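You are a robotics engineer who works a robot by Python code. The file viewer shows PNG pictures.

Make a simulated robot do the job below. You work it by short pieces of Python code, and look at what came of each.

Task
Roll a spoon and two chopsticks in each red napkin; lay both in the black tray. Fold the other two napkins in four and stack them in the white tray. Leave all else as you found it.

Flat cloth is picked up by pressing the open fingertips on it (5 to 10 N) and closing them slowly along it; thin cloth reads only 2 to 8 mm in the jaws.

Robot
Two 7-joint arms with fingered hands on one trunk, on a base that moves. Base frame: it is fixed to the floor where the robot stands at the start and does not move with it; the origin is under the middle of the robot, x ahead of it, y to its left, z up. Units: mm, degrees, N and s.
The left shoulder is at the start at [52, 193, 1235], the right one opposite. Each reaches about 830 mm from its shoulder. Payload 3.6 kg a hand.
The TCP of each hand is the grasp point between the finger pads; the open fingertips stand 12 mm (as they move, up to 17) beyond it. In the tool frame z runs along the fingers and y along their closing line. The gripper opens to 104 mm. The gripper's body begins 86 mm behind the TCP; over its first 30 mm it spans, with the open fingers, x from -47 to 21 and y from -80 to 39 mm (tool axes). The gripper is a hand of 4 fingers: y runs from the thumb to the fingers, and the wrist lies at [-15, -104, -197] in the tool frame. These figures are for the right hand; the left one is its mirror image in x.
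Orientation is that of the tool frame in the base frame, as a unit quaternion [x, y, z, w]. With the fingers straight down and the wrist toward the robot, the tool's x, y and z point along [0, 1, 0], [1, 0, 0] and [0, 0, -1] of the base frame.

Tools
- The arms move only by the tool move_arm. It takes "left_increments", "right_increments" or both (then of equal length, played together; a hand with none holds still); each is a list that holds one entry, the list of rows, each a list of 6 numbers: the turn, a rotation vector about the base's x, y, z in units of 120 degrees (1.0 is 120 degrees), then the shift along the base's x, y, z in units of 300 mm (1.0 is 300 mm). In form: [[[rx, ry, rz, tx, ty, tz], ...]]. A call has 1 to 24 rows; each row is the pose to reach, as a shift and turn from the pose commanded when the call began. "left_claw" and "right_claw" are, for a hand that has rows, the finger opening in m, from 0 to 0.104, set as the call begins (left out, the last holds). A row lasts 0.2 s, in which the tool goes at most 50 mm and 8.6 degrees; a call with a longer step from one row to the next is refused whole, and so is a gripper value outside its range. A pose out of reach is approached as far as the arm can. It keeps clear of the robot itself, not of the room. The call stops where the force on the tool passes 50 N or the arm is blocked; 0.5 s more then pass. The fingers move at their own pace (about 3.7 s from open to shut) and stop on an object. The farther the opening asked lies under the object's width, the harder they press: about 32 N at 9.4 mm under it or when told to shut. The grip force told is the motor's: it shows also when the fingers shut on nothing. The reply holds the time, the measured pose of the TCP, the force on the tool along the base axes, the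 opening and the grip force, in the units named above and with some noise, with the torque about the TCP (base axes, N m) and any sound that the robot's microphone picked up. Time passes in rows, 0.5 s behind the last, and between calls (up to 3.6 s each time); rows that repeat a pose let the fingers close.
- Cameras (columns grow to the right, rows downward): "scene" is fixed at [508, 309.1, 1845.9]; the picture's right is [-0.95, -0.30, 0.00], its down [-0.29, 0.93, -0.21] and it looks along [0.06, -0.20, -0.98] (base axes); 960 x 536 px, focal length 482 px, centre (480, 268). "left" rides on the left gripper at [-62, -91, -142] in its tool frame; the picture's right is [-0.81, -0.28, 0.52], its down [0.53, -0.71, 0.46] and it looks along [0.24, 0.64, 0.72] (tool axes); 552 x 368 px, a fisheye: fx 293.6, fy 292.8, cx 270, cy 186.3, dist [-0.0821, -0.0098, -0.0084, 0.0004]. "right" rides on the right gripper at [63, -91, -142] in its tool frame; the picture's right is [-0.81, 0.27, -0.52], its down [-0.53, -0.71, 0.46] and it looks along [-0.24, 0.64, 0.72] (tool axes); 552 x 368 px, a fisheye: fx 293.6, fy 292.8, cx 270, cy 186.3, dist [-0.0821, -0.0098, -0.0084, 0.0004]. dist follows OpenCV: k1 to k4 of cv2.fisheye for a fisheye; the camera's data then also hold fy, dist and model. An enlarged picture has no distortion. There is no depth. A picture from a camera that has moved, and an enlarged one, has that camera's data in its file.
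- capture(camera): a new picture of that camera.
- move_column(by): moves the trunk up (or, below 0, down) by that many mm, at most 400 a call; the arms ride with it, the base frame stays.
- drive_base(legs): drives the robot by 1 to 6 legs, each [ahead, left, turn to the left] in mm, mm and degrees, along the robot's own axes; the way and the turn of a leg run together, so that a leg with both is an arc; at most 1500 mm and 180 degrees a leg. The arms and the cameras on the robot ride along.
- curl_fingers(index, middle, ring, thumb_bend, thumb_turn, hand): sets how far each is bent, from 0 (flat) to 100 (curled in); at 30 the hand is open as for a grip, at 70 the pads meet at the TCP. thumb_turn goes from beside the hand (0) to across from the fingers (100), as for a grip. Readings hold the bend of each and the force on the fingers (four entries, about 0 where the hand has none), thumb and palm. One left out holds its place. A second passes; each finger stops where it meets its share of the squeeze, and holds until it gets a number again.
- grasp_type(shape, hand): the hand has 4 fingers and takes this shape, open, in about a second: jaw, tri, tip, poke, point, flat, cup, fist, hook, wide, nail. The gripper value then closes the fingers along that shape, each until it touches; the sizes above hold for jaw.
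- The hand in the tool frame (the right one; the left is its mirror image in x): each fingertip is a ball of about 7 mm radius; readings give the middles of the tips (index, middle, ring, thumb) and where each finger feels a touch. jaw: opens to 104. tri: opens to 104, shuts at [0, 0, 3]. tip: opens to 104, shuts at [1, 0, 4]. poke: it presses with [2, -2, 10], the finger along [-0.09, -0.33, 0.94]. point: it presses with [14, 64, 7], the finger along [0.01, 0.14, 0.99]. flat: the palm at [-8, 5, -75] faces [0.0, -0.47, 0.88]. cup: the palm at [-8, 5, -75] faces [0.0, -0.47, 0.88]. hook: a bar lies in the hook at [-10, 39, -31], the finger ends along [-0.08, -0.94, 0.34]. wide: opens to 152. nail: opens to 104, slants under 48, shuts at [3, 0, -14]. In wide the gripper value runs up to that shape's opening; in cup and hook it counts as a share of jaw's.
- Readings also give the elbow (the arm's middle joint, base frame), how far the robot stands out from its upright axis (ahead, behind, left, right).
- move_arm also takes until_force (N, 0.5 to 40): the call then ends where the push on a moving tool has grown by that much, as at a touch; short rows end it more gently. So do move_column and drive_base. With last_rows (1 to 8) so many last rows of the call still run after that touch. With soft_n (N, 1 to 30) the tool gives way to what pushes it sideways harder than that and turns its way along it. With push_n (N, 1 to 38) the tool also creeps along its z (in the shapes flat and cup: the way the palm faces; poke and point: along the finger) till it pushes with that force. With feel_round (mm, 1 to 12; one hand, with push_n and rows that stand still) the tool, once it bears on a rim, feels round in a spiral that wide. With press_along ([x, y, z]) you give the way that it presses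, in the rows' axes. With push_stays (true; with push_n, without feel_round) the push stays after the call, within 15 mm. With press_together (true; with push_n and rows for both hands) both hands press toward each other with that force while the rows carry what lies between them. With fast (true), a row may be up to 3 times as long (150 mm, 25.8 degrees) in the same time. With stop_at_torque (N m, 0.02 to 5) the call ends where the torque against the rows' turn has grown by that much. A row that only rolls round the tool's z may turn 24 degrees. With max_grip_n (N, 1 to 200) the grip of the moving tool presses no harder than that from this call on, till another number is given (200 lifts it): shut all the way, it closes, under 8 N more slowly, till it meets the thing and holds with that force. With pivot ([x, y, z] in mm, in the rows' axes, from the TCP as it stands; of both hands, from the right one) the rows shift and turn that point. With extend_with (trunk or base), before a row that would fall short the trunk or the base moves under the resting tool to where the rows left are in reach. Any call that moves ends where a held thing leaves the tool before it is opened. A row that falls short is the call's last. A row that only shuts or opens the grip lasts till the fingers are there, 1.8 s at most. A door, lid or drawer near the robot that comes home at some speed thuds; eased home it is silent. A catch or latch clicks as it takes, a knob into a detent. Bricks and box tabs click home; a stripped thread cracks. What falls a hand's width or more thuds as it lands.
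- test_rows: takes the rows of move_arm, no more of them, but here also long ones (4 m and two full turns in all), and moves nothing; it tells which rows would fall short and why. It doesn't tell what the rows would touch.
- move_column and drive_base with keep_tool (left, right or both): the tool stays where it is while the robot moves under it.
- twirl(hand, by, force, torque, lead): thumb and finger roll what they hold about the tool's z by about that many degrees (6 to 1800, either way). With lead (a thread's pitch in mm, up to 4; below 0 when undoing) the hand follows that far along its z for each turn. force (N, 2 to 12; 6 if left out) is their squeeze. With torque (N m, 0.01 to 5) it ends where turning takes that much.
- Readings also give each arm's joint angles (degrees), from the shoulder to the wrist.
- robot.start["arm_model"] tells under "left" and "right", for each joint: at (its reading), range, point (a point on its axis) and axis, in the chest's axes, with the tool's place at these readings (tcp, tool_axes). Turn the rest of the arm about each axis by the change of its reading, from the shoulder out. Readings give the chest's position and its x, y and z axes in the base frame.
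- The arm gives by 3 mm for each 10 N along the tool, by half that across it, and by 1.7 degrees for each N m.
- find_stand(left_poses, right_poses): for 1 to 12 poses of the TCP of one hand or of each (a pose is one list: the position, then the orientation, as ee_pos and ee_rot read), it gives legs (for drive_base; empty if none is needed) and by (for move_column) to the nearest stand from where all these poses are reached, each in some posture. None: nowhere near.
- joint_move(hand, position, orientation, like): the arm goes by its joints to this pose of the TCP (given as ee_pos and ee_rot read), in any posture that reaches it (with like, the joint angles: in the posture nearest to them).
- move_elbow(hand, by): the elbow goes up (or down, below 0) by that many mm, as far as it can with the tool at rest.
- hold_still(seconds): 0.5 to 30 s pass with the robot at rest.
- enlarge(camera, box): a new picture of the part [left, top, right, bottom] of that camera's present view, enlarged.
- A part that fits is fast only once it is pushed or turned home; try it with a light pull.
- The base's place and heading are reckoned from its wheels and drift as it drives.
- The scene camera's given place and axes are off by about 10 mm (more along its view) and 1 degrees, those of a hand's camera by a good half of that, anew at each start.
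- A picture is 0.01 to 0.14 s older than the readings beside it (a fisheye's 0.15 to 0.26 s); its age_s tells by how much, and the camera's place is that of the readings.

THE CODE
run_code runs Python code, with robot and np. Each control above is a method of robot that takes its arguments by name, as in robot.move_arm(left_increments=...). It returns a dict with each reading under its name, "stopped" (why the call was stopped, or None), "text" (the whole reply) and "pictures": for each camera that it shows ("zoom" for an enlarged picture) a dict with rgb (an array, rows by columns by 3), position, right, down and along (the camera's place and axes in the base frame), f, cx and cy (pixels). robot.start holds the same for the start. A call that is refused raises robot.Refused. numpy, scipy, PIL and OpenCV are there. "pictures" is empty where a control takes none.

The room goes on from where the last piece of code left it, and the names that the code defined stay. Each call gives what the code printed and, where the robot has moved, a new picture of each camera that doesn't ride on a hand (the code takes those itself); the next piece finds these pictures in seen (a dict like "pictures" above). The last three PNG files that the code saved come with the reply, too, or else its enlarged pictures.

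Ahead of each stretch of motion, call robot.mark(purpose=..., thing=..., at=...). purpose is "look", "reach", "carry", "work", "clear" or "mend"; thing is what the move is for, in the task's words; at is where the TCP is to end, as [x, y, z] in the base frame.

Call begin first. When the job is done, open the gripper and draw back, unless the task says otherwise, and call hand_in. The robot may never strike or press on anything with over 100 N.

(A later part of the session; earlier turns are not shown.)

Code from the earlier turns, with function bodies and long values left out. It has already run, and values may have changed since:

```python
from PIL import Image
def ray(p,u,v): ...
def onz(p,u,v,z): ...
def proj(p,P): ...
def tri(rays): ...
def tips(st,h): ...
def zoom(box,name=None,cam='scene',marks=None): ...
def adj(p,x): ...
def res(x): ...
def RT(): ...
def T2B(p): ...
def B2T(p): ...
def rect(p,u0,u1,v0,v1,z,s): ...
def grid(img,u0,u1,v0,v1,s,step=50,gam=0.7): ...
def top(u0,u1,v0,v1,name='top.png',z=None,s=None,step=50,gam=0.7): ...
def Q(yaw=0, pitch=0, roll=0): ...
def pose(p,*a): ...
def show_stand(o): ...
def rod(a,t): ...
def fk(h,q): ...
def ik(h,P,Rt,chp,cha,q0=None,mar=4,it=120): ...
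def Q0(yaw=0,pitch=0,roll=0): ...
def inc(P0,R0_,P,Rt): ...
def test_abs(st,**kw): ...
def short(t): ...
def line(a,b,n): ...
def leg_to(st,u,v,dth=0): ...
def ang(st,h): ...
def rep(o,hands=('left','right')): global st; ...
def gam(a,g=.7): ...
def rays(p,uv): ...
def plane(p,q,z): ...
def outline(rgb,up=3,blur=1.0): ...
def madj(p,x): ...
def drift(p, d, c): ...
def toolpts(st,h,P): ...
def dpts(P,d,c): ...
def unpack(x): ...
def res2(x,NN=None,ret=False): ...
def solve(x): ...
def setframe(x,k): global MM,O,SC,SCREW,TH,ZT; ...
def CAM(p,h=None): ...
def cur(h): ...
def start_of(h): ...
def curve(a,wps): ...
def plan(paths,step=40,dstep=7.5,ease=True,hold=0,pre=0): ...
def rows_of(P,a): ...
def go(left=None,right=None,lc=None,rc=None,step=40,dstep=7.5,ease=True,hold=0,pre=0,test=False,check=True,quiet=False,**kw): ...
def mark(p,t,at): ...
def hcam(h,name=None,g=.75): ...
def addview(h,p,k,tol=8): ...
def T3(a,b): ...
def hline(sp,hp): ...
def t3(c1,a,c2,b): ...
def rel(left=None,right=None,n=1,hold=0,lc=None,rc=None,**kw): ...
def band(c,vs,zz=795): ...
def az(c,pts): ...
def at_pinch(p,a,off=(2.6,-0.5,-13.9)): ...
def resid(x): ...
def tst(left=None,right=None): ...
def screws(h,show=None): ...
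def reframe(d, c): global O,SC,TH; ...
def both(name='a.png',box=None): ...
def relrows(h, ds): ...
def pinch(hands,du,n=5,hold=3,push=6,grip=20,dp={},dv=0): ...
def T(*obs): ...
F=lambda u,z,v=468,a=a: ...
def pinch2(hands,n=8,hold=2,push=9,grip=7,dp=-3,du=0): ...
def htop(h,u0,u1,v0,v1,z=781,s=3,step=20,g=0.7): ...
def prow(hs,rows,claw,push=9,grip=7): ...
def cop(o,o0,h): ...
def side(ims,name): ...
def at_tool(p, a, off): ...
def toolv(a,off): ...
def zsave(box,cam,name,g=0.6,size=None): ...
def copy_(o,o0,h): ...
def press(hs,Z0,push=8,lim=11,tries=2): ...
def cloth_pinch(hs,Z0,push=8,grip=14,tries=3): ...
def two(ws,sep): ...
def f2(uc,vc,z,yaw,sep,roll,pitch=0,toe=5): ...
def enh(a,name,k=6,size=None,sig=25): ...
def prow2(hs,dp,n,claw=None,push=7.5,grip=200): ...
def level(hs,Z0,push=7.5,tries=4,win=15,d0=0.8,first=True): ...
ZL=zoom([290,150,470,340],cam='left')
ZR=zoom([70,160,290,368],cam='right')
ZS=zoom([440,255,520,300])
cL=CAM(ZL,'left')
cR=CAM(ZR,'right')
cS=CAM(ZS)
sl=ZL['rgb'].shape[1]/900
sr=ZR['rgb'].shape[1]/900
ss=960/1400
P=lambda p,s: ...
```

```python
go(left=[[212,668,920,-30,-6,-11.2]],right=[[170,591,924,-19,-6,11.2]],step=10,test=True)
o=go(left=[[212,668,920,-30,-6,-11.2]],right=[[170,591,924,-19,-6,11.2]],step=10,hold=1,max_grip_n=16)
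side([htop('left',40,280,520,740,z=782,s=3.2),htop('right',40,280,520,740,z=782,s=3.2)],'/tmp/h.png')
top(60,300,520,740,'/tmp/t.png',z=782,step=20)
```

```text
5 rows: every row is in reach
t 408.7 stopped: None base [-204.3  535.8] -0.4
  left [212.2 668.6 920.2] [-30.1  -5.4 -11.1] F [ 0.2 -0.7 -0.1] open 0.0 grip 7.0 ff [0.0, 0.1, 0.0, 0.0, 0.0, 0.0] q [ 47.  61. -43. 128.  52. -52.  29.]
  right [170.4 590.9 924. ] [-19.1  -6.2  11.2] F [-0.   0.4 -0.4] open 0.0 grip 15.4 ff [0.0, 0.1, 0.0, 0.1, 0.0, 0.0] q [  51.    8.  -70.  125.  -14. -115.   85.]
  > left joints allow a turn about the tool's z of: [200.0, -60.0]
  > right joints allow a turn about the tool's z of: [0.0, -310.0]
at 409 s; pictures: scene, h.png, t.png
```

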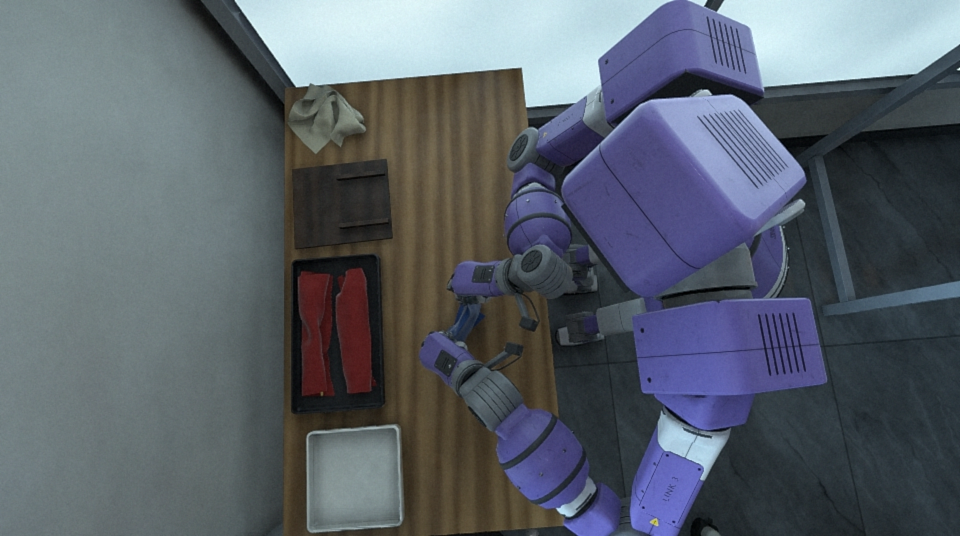

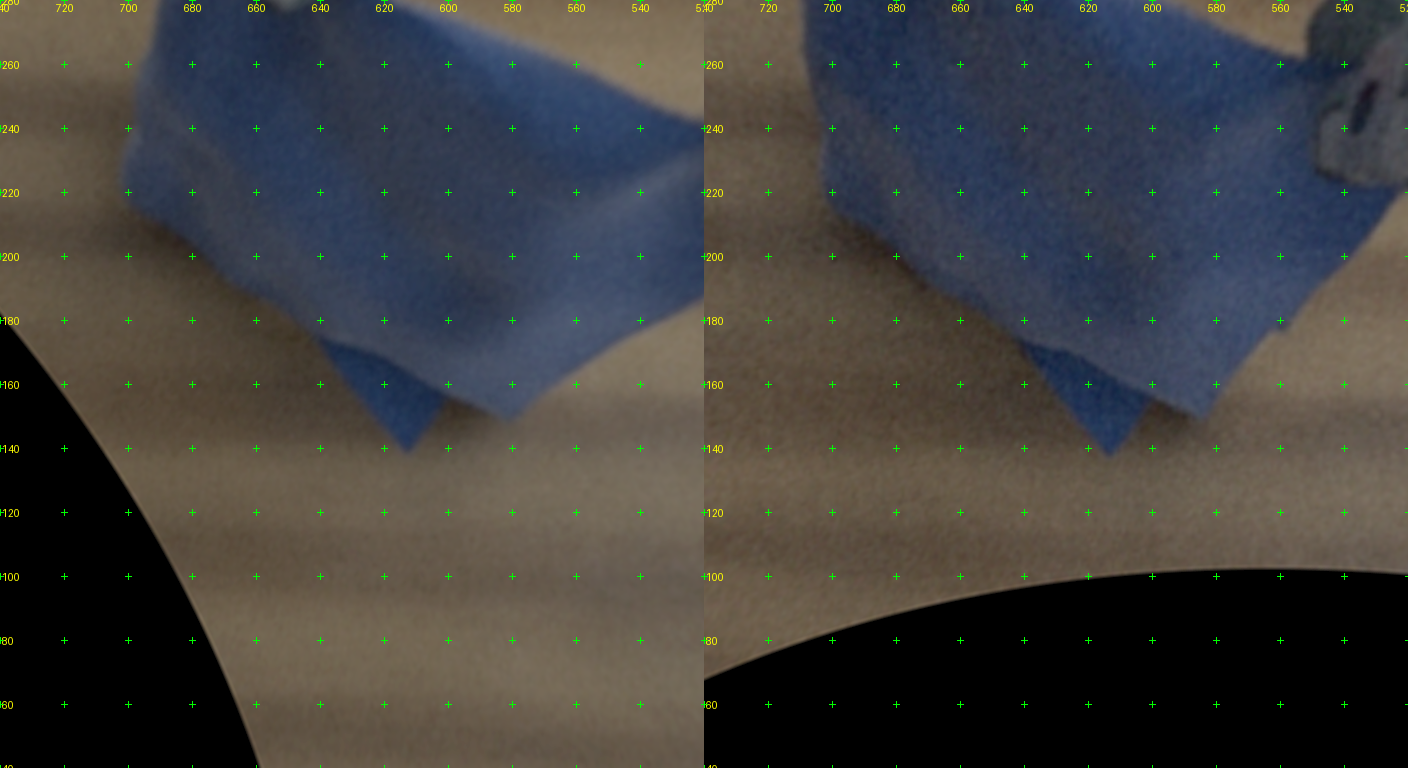

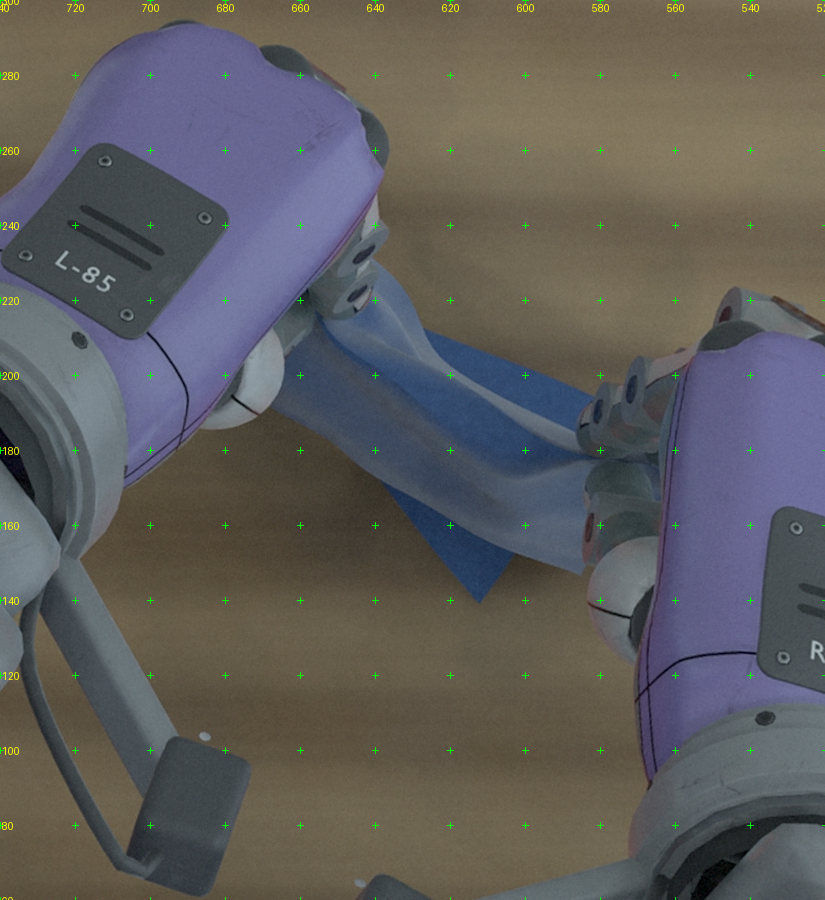

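```python
o=go(right=[[158,614,924,-11,-6,12]],step=8,hold=1,max_grip_n=16)
side([htop('left',40,280,520,740,z=782,s=3.2),htop('right',40,280,520,740,z=782,s=3.2)],'/tmp/h.png')
top(60,300,520,740,'/tmp/t.png',z=782,step=20)
```

```text
t 410.2 stopped: None base [-204.4  535.8] -0.4
  right [157.5 614.1 923.8] [-11.2  -6.   12.4] F [-0.2  0.2 -0.2] open 0.0 grip 15.8 ff [0.1, 0.1, 0.0, 0.1, 0.0, 0.0] q [  51.    8.  -71.  126.  -12. -111.   82.]
  > right joints allow a turn about the tool's z of: [20.0, -270.0]
at 410 s; pictures: scene, h.png, t.png
```

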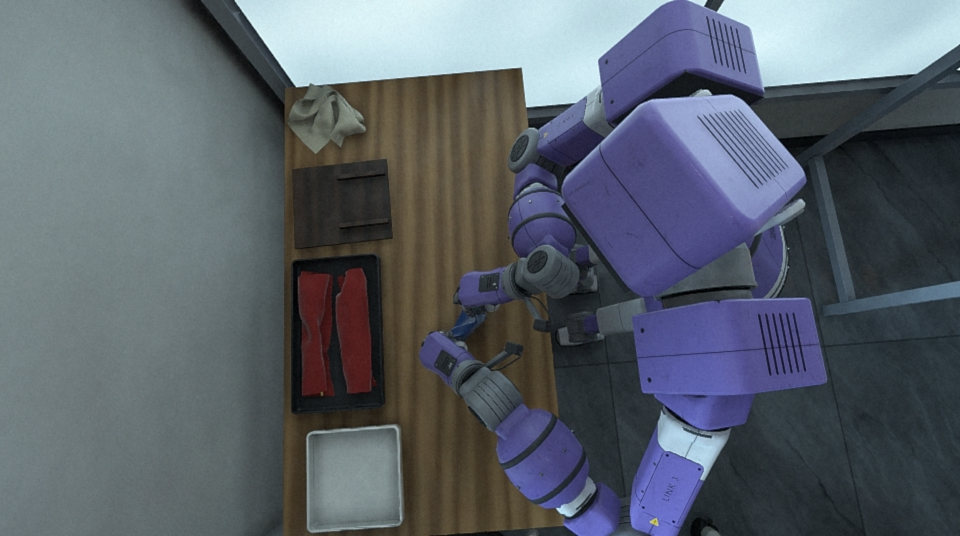

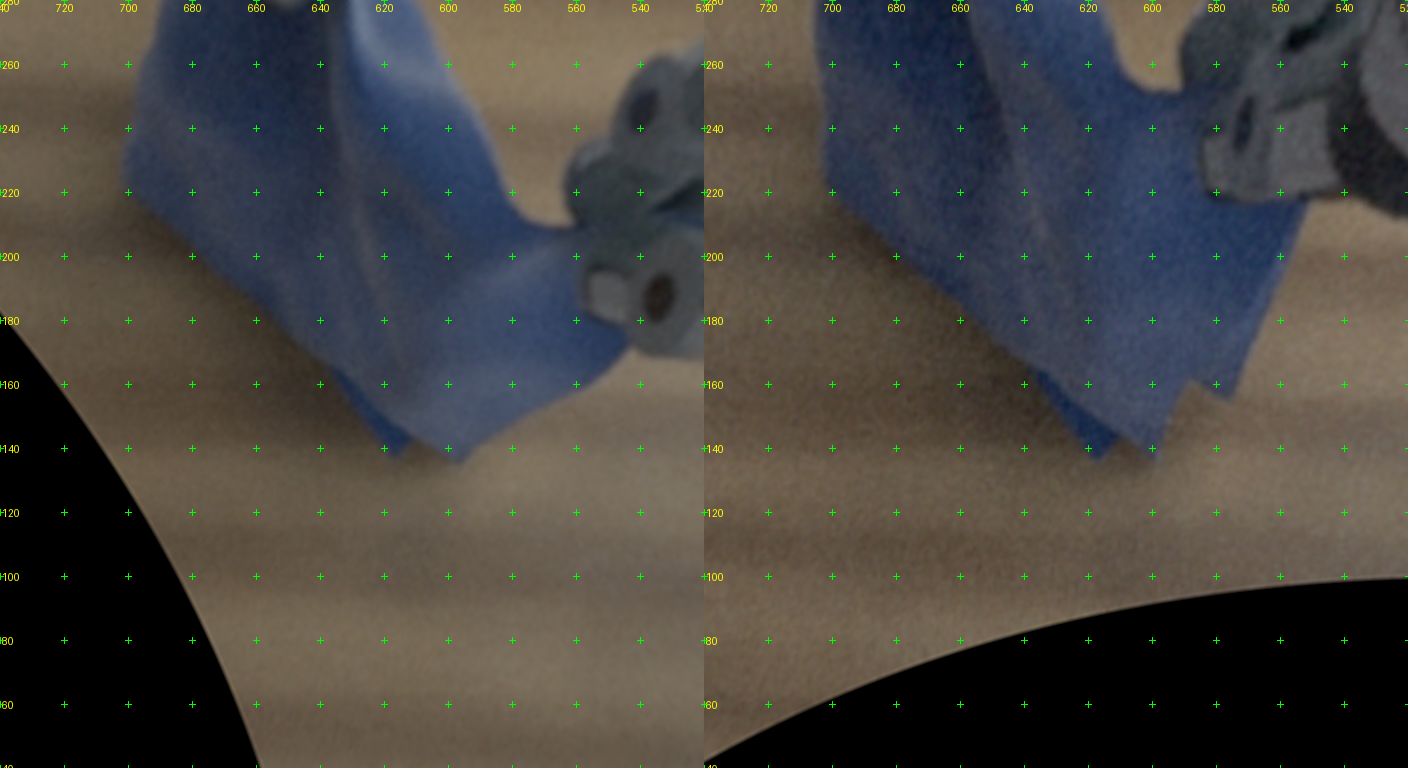

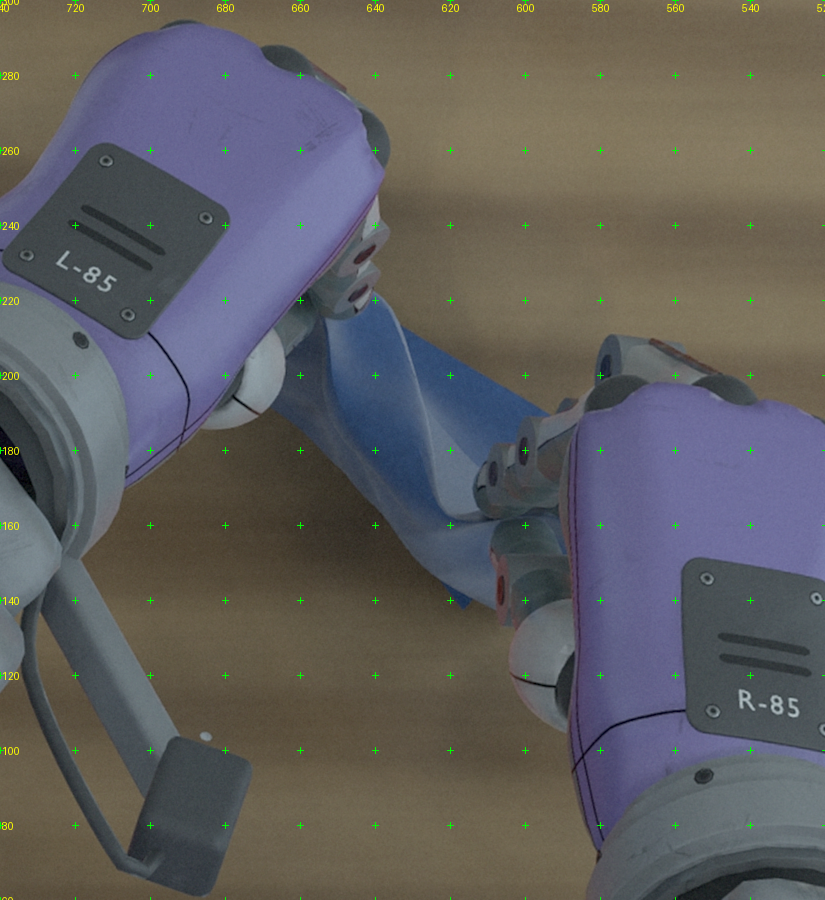

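```python
mark('mend','blue napkin',[244,553,812])
o=go(left=[[214,673,910,-30,-5,-11.2],[256,646,860,-30,0,-11.2],[304,615,812,-30,6,-11.2]],right=[[160,620,912,-11,-5,12],[200,590,861,-13,0,12],[244,553,812,-15,6,12]],step=14,max_grip_n=16)
top(60,360,480,740,'/tmp/t0.png',z=782,step=20)
side([htop('left',80,340,500,740,z=782,s=3),htop('right',80,340,500,740,z=782,s=3)],'/tmp/h.png')
```

```text
t 413.4 stopped: None base [-204.4  535.8] -0.4
  left [303.9 615.3 811.7] [-30.2   6.4 -11. ] F [-0.  -0.1  0. ] open 0.0 grip 7.6 ff [0.0, 0.0, 0.1, 0.0, 0.1, 0.0] q [ 60.  33. -54.  89.  52. -58.  16.]
  right [243.8 553.  811.7] [-15.3   6.1  12.2] F [0.  0.3 0.2] open 0.0 grip 15.8 ff [0.1, 0.0, 0.0, 0.1, 0.1, 0.0] q [ 50.  17. -59. 104.   5. -85.  81.]
  > left joints allow a turn about the tool's z of: [80.0, -50.0]
  > right joints allow a turn about the tool's z of: [40.0, -80.0]
at 413 s; pictures: scene, t0.png, h.png
```

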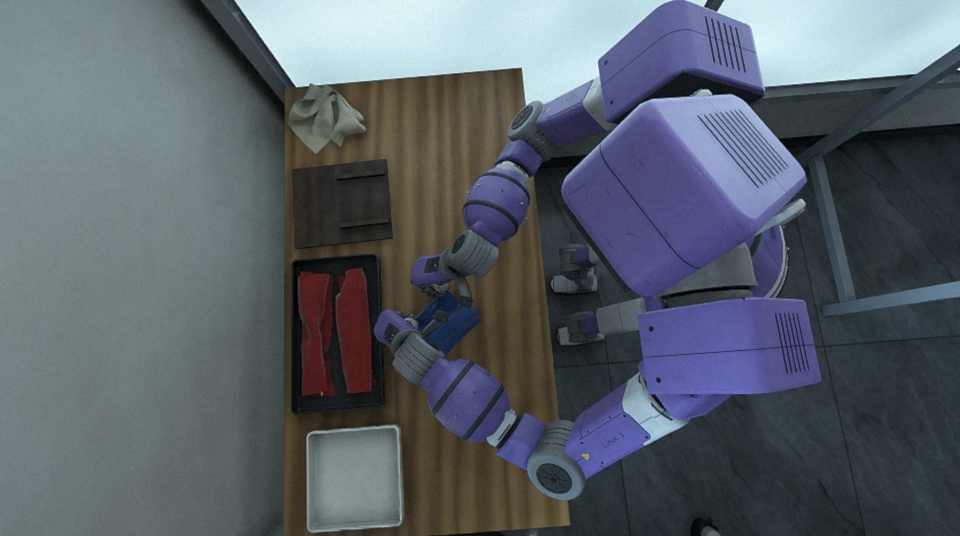

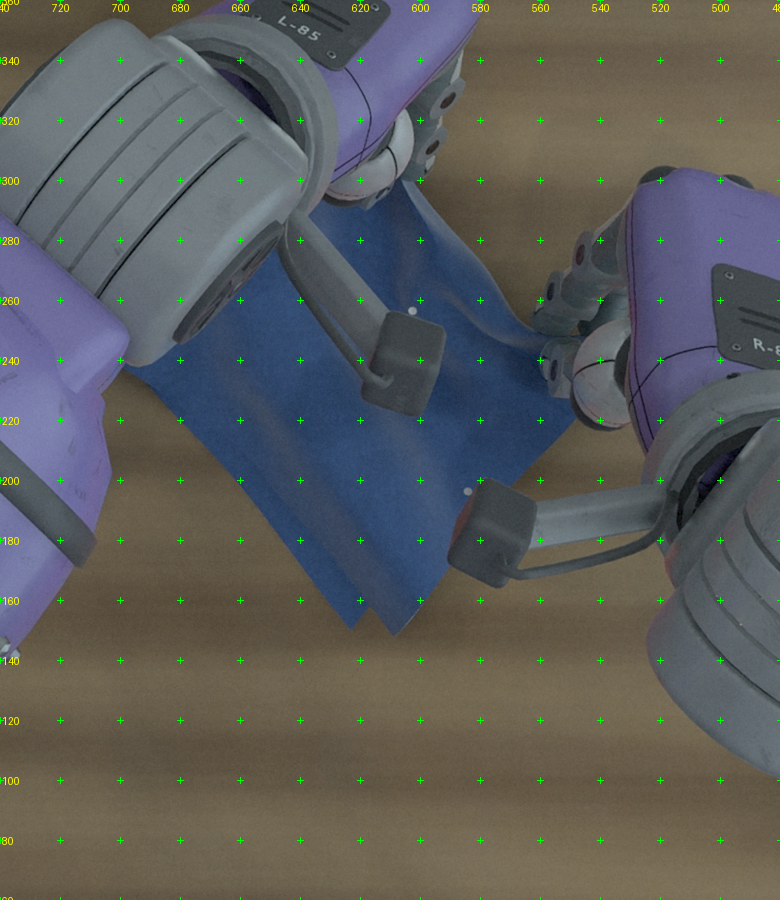

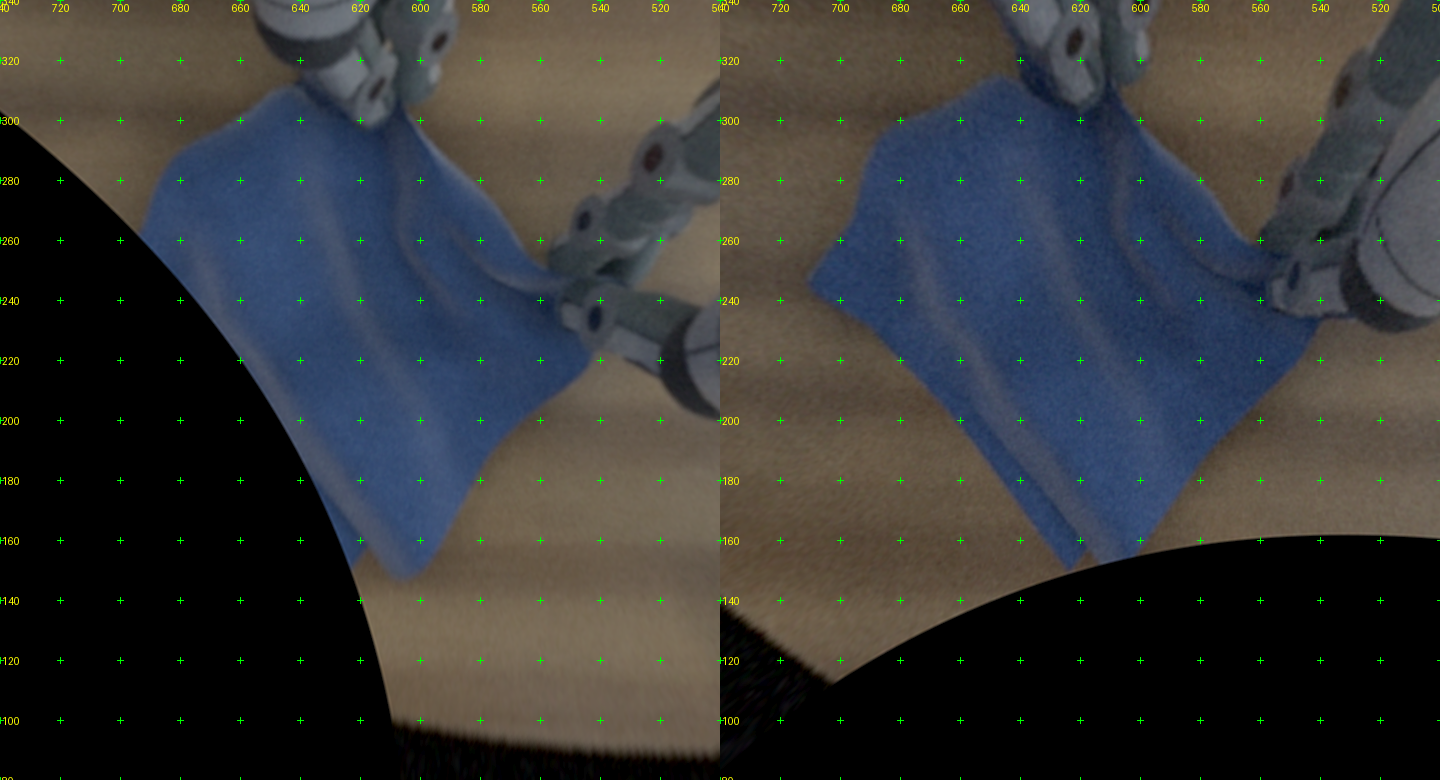

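```python
mark('clear','blue napkin',[262,530,850])
o=go(left=[[306,614,813,-30,6,-11],[320,610,828,-30,6,-9],[310,640,860,-34,8,-4]],right=[[246,552,813,-15,6,12],[260,545,828,-15,6,12],[250,470,860,-5,2,12]],lc=24,rc=24,pre=2,step=20,max_grip_n=200)
top(60,360,480,740,'/tmp/t0.png',z=782,step=20)
both('/tmp/a.png')
```

```text
t 416.3 stopped: None base [-204.3  535.8] -0.4
  left [310.4 640.4 859.5] [-33.7   8.4  -3.9] F [ 0.3  0.3 -0.1] open 24.5 grip 0.0 ff [0.0, 0.0, 0.0, 0.0, 0.0, 0.0] q [ 65.  36. -54.  95.  52. -67.  14.]
  right [249.9 469.8 860.2] [-5.3  1.8 12.1] F [-0.6  0.2 -0.5] open 25.6 grip 0.1 ff [0.0, 0.0, 0.1, 0.0, 0.0, 0.1] q [ 50.  35. -53. 118.  17. -79.  69.]
  > left joints allow a turn about the tool's z of: [90.0, -160.0]
  > right joints allow a turn about the tool's z of: [50.0, -230.0]
at 416 s; pictures: scene, t0.png, a.png
```

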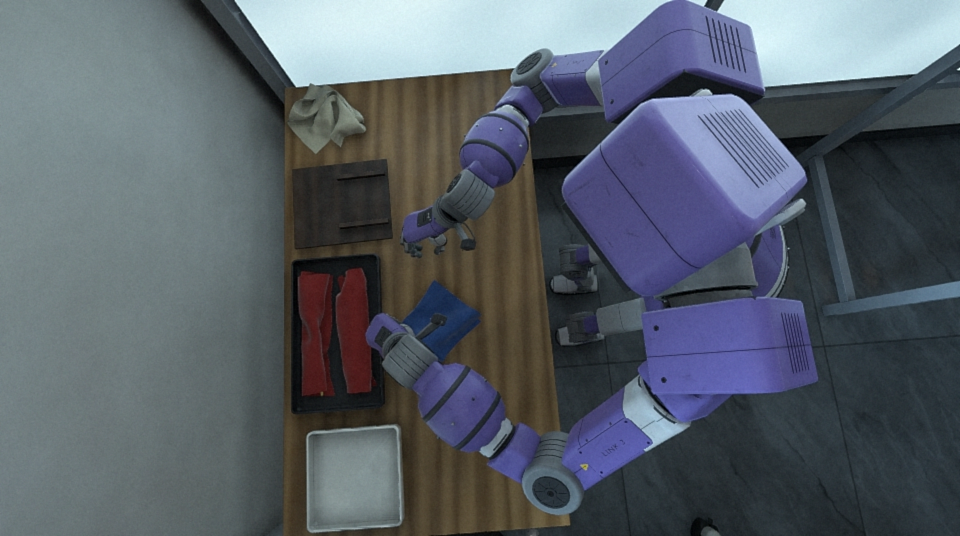

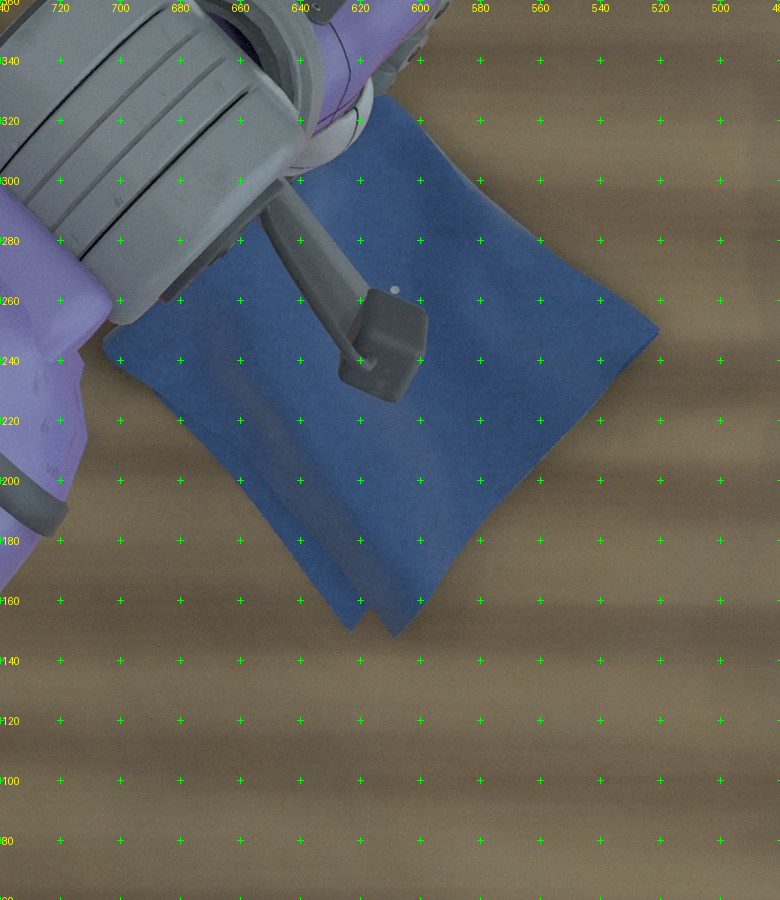

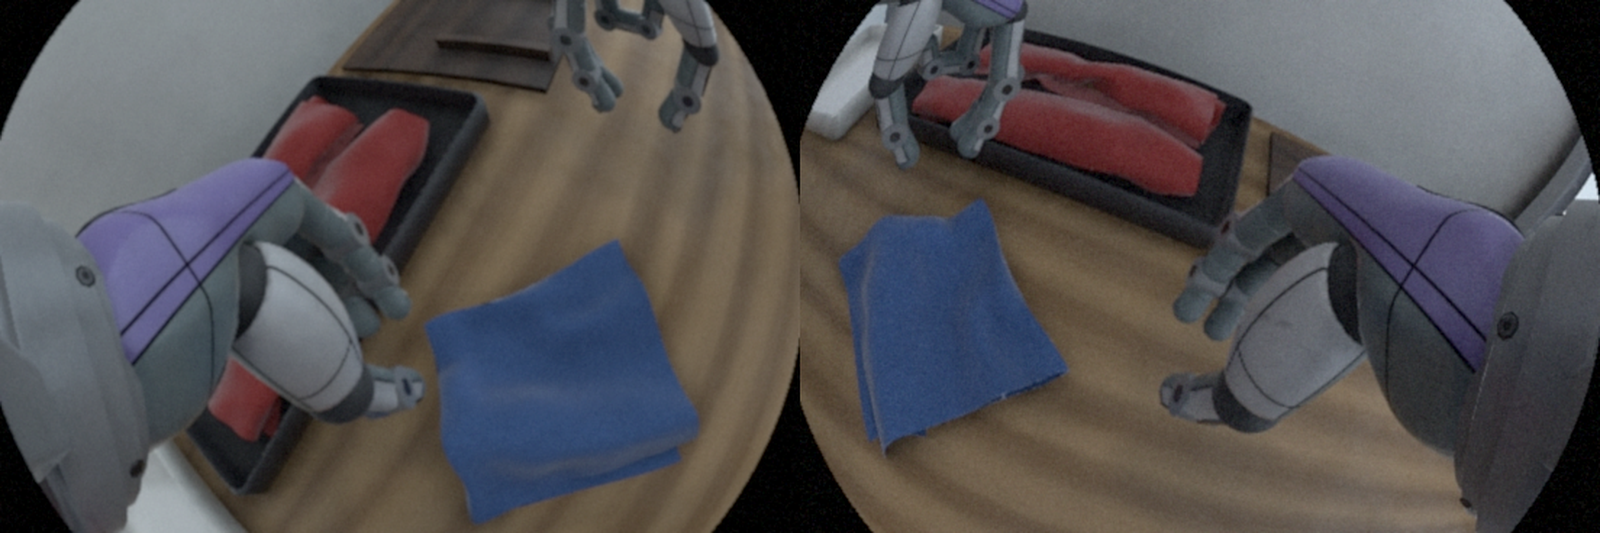

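```python
def avgzoom(box,cam,name,n=4,g=0.6,size=1400):
    acc=0
    for i in range(n):
        Z=zoom(box,cam=cam); acc=acc+Z['rgb'].astype(np.float32)
    a=(acc/n); Z=dict(Z); Z['rgb']=a.astype(np.uint8)
    im=Image.fromarray(gam(Z['rgb'],g)); im=im.resize((size,int(size*im.height/im.width)),Image.LANCZOS); im.save(name); return Z
ZR=avgzoom([50,240,130,320],'right','/tmp/z1.png',size=1000)
ZR2=avgzoom([115,220,195,300],'right','/tmp/z2.png',size=1000)
ZR3=avgzoom([20,130,200,320],'right','/tmp/z3.png',size=1100)
```

```text
at 416 s; pictures: z1.png, z2.png, z3.png
```

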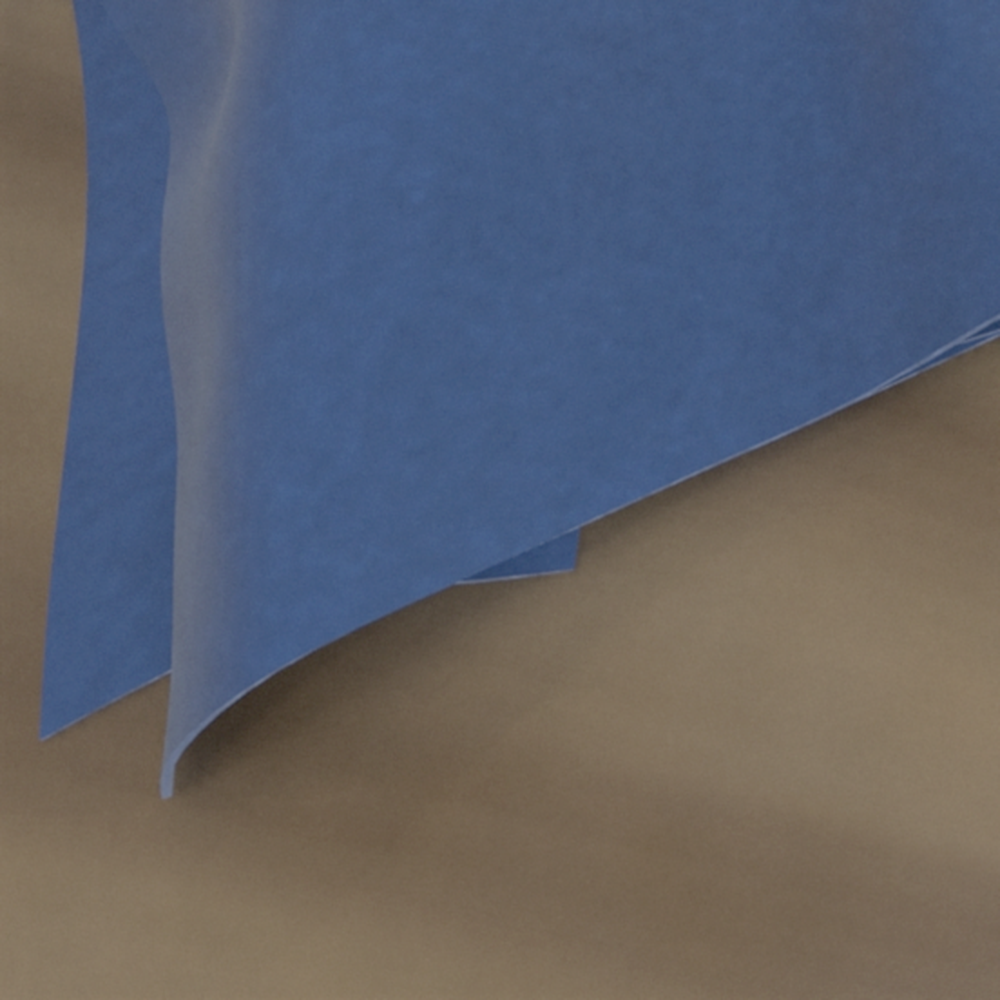

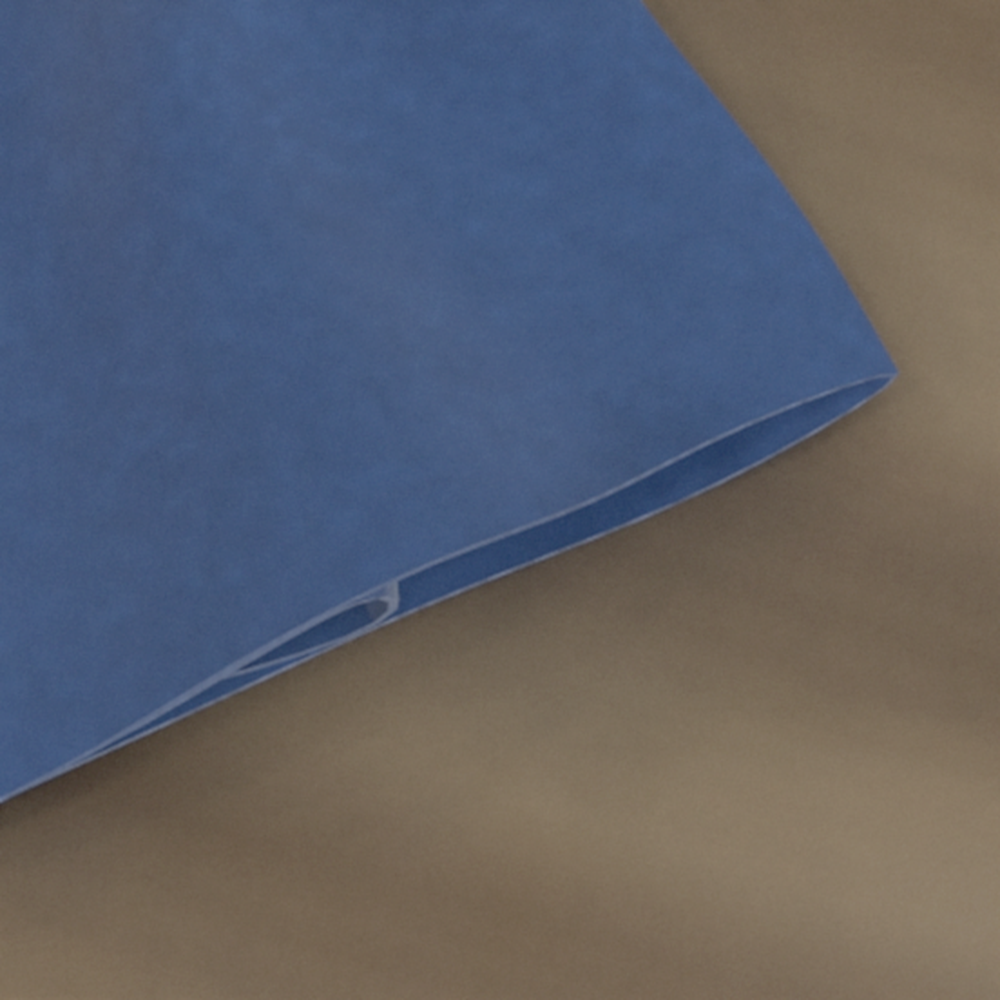

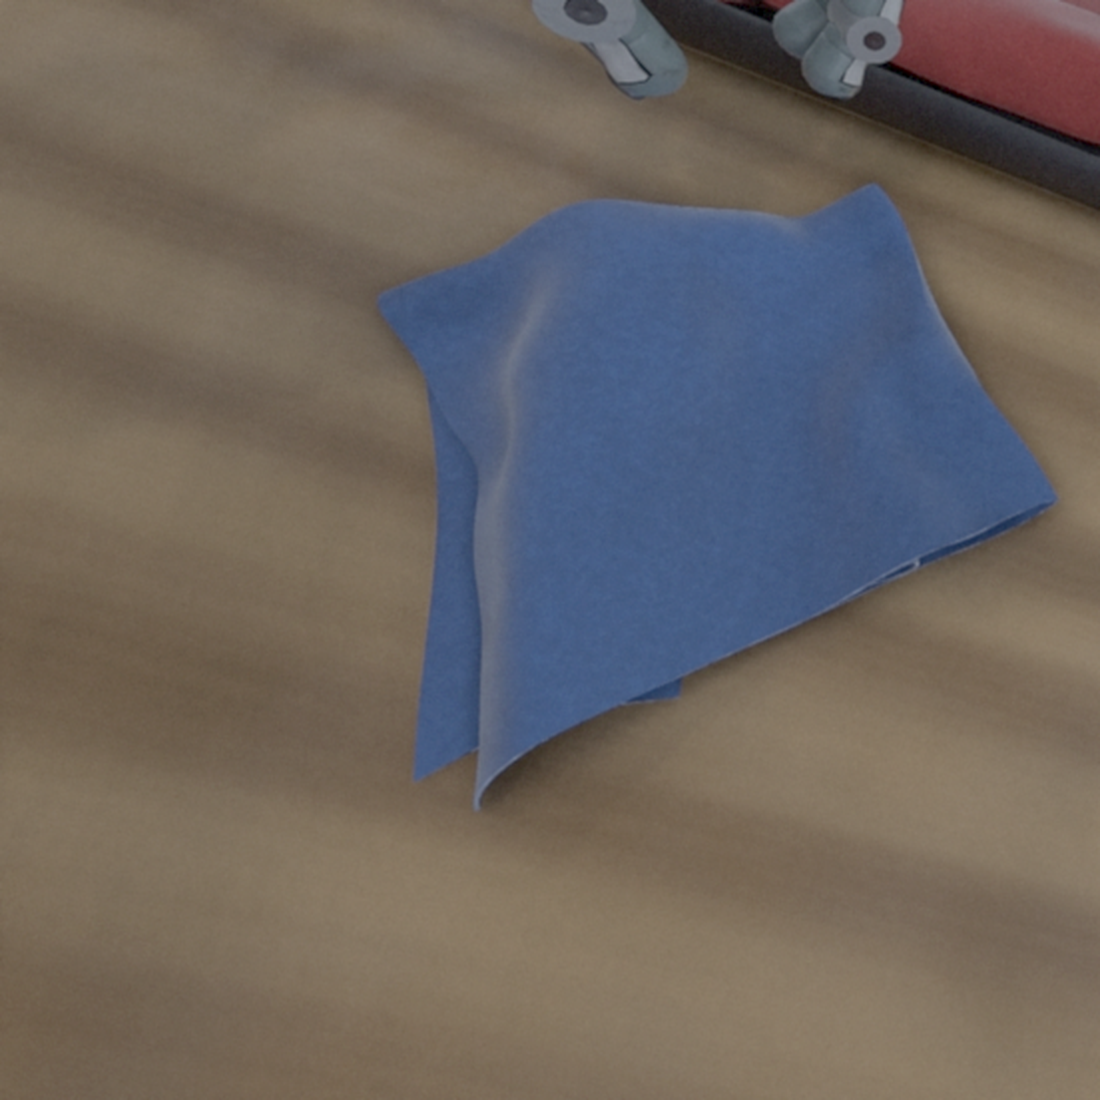

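```python
mark('mend','blue napkin',[224,626.5,797])
Lp=[[290,700,872,-30,4,-4],[250,780,878,-22,0,-6],[215,830,875,-15,-4,-8]]
Rp=[[240,520,860,12,1,7],[228,600,845,35,0,1],[224,626.5,812,41,0,0]]
go(left=Lp+[Lp[-1]]*2,right=Rp+[[224,626.5,796,41,0,0],[20,640,796,90,0,0]],step=40,test=True)
o=go(left=Lp,right=Rp,rc=62,lc=45,step=25,hold=1)
Z0=o
top(100,360,480,740,'/tmp/t0.png',z=782,step=20)
both('/tmp/a.png')
```

```text
16 rows: every row is in reach
t 418.7 stopped: None base [-204.3  535.8] -0.4
  left [214.9 830.7 874.7] [-15.   -3.7  -7.8] F [ 0.3  0.1 -0.4] open 44.3 grip 0.1 ff [0.1, 0.1, 0.1, 0.1, 0.0, 0.1] q [ 33.  82. -41. 118.  52. -29.  35.]
  right [224.  626.2 812.1] [40.8 -0.1  0.1] F [-0.3  0.3 -0.2] open 60.5 grip 0.0 ff [0.0, 0.0, 0.0, 0.0, 0.1, 0.1] q [ 61.  17. -73. 100.  22. -64.  35.]
  > left joints allow a turn about the tool's z of: [0.0, -140.0]
  > right joints allow a turn about the tool's z of: [100.0, -130.0]
at 419 s; pictures: scene, t0.png, a.png
```

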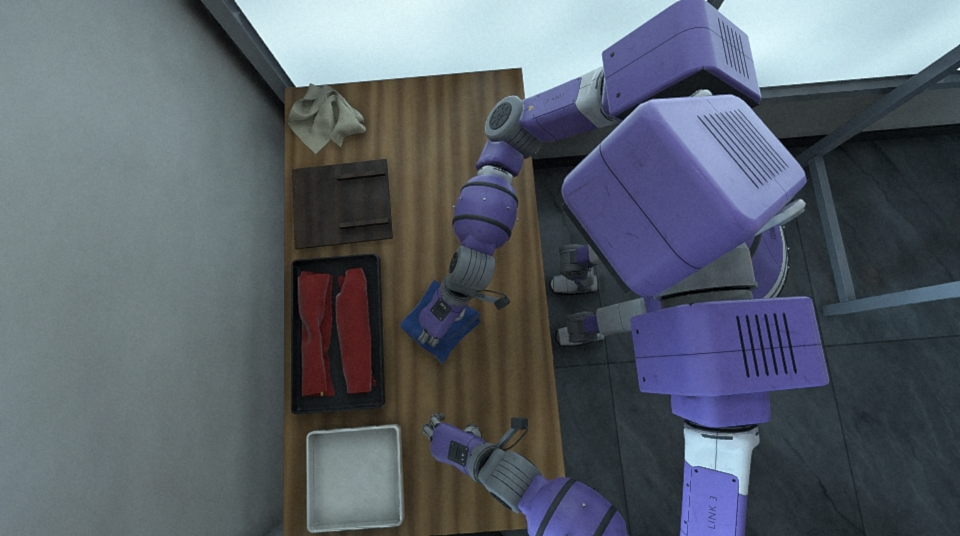

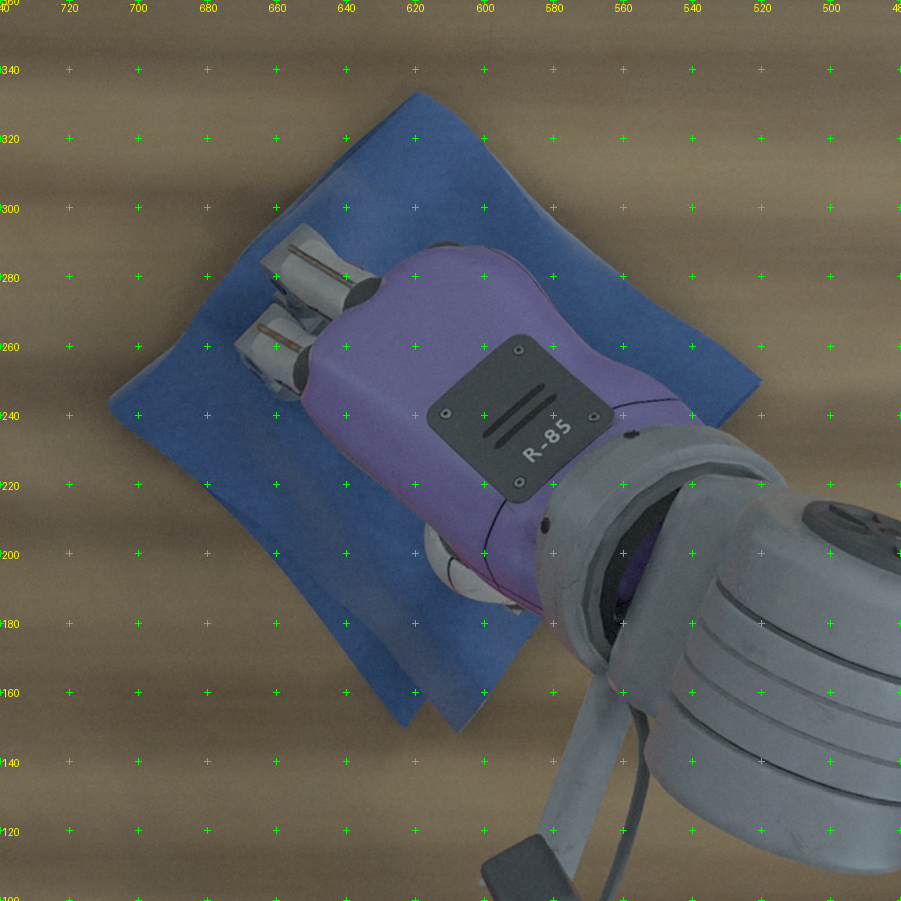

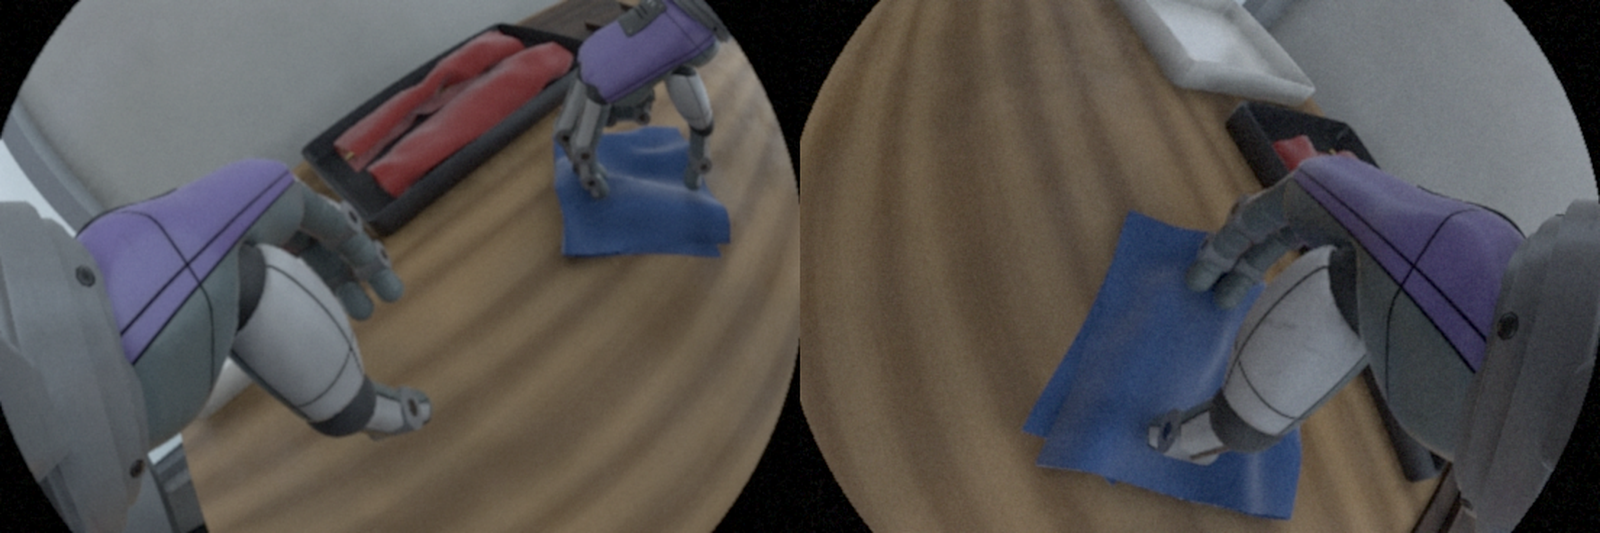

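```python
o=go(right=[[224,626.5,793,41,0,0]],step=4,ease=False,until_force=2.0)
print(copy_(o,Z0,'right'),o.get('right_touch'))
zsave([150,130,400,360],'right','/tmp/z1.png',0.7,900)
S=CAM(seen['scene']);print(B2T(onz(S,705,527,50)))
```

```text
t 420.6 stopped: stopped in row 5 (right hand): the force on the tool changed by as much as was asked; the commanded pose now lies on the row's line, as far along as the tool got base [-204.3  535.8] -0.4
  right [223.9 626.3 795.1] [40.6 -0.1  0.1] F [-0.3 -0.5  1.5] open 60.5 grip 0.0 ff [0.0, 0.0, 0.0, 0.0, 0.0, 0.0] q [ 60.  17. -73.  97.  21. -62.  35.]
  > right joints allow a turn about the tool's z of: [100.0, -120.0]
  > stopped in row 5 (right hand): the force on the tool changed by as much as was asked; the commanded pose now lies on the row's line, as far along as the tool got
(np.float64(23.562831153784945), np.float64(1.702370316145491)) None
[-549.2 1322.6   50. ]
at 421 s; pictures: scene, z1.png
```

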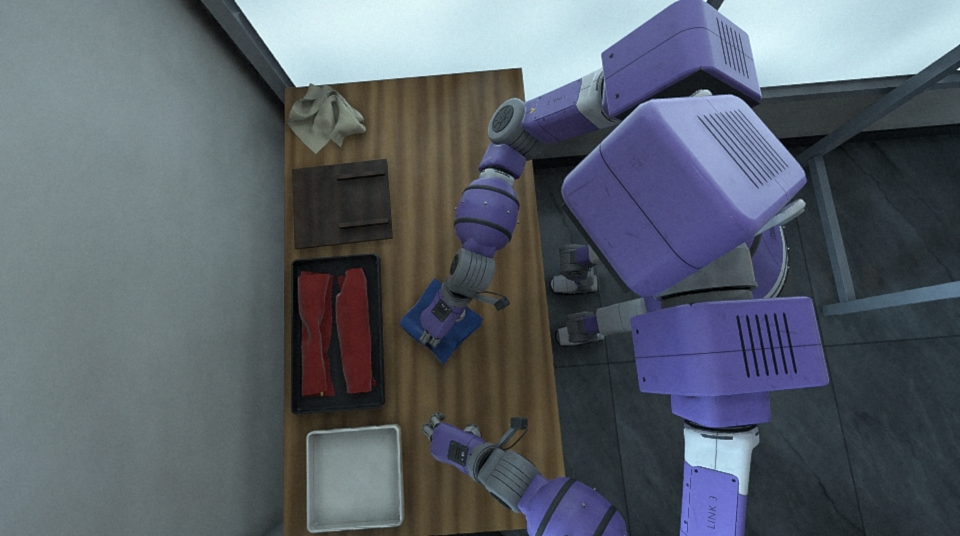

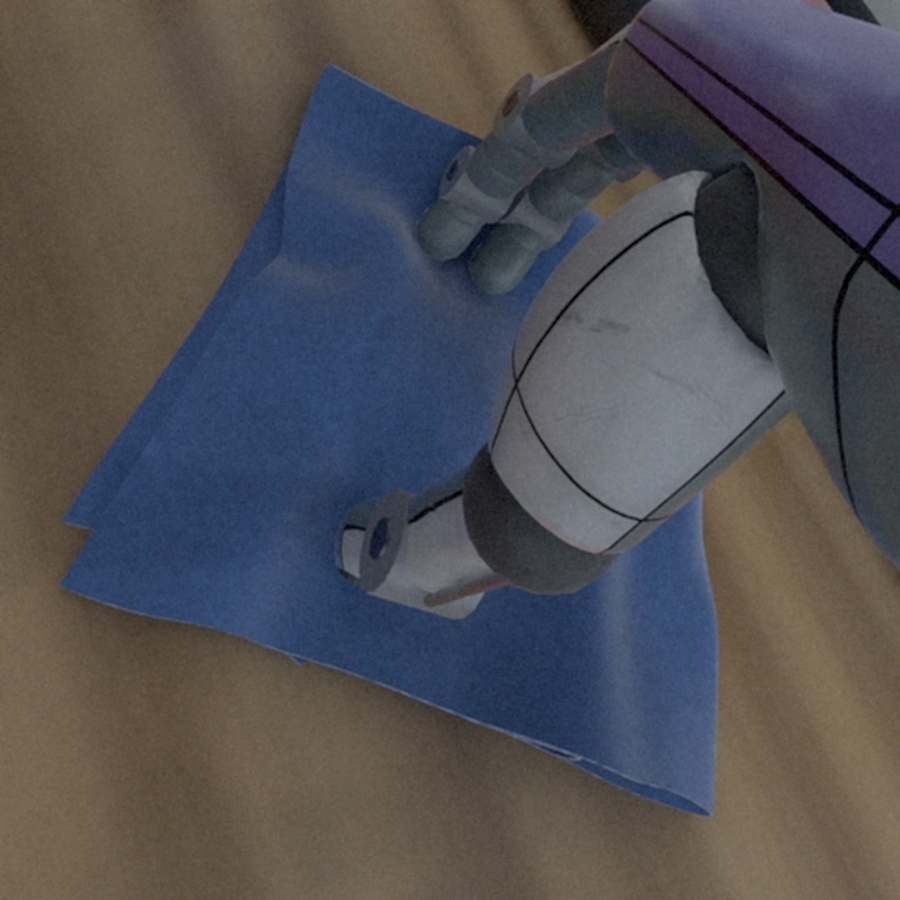

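```python
mark('mend','blue napkin',[21,665,795])
z=795
o=go(right=[[190,645,z,55,-0.2,0],[130,660,z,73,-0.2,0],[70,665,z,87,-0.2,0],[22,665,z,90,-0.2,0]],step=14,push_n=2.5,press_along=[0,0,-1])
top(-60,200,540,800,'/tmp/t0.png',z=782,step=20)
zsave([100,100,400,368],'right','/tmp/z1.png',0.7,900)
```

```text
t 424.2 stopped: None base [-204.3  535.8] -0.4
  right [ 21.6 665.3 795.1] [90.1 -0.1 -0.2] F [ 0.4 -0.3  3.3] open 32.8 grip 1.3 ff [0.1, 0.1, 0.0, 0.1, 0.0, 0.0] q [ 60.  19. -91. 114.  36. -57.   4.]
  > right joints allow a turn about the tool's z of: [90.0, -190.0]
at 424 s; pictures: scene, t0.png, z1.png
```

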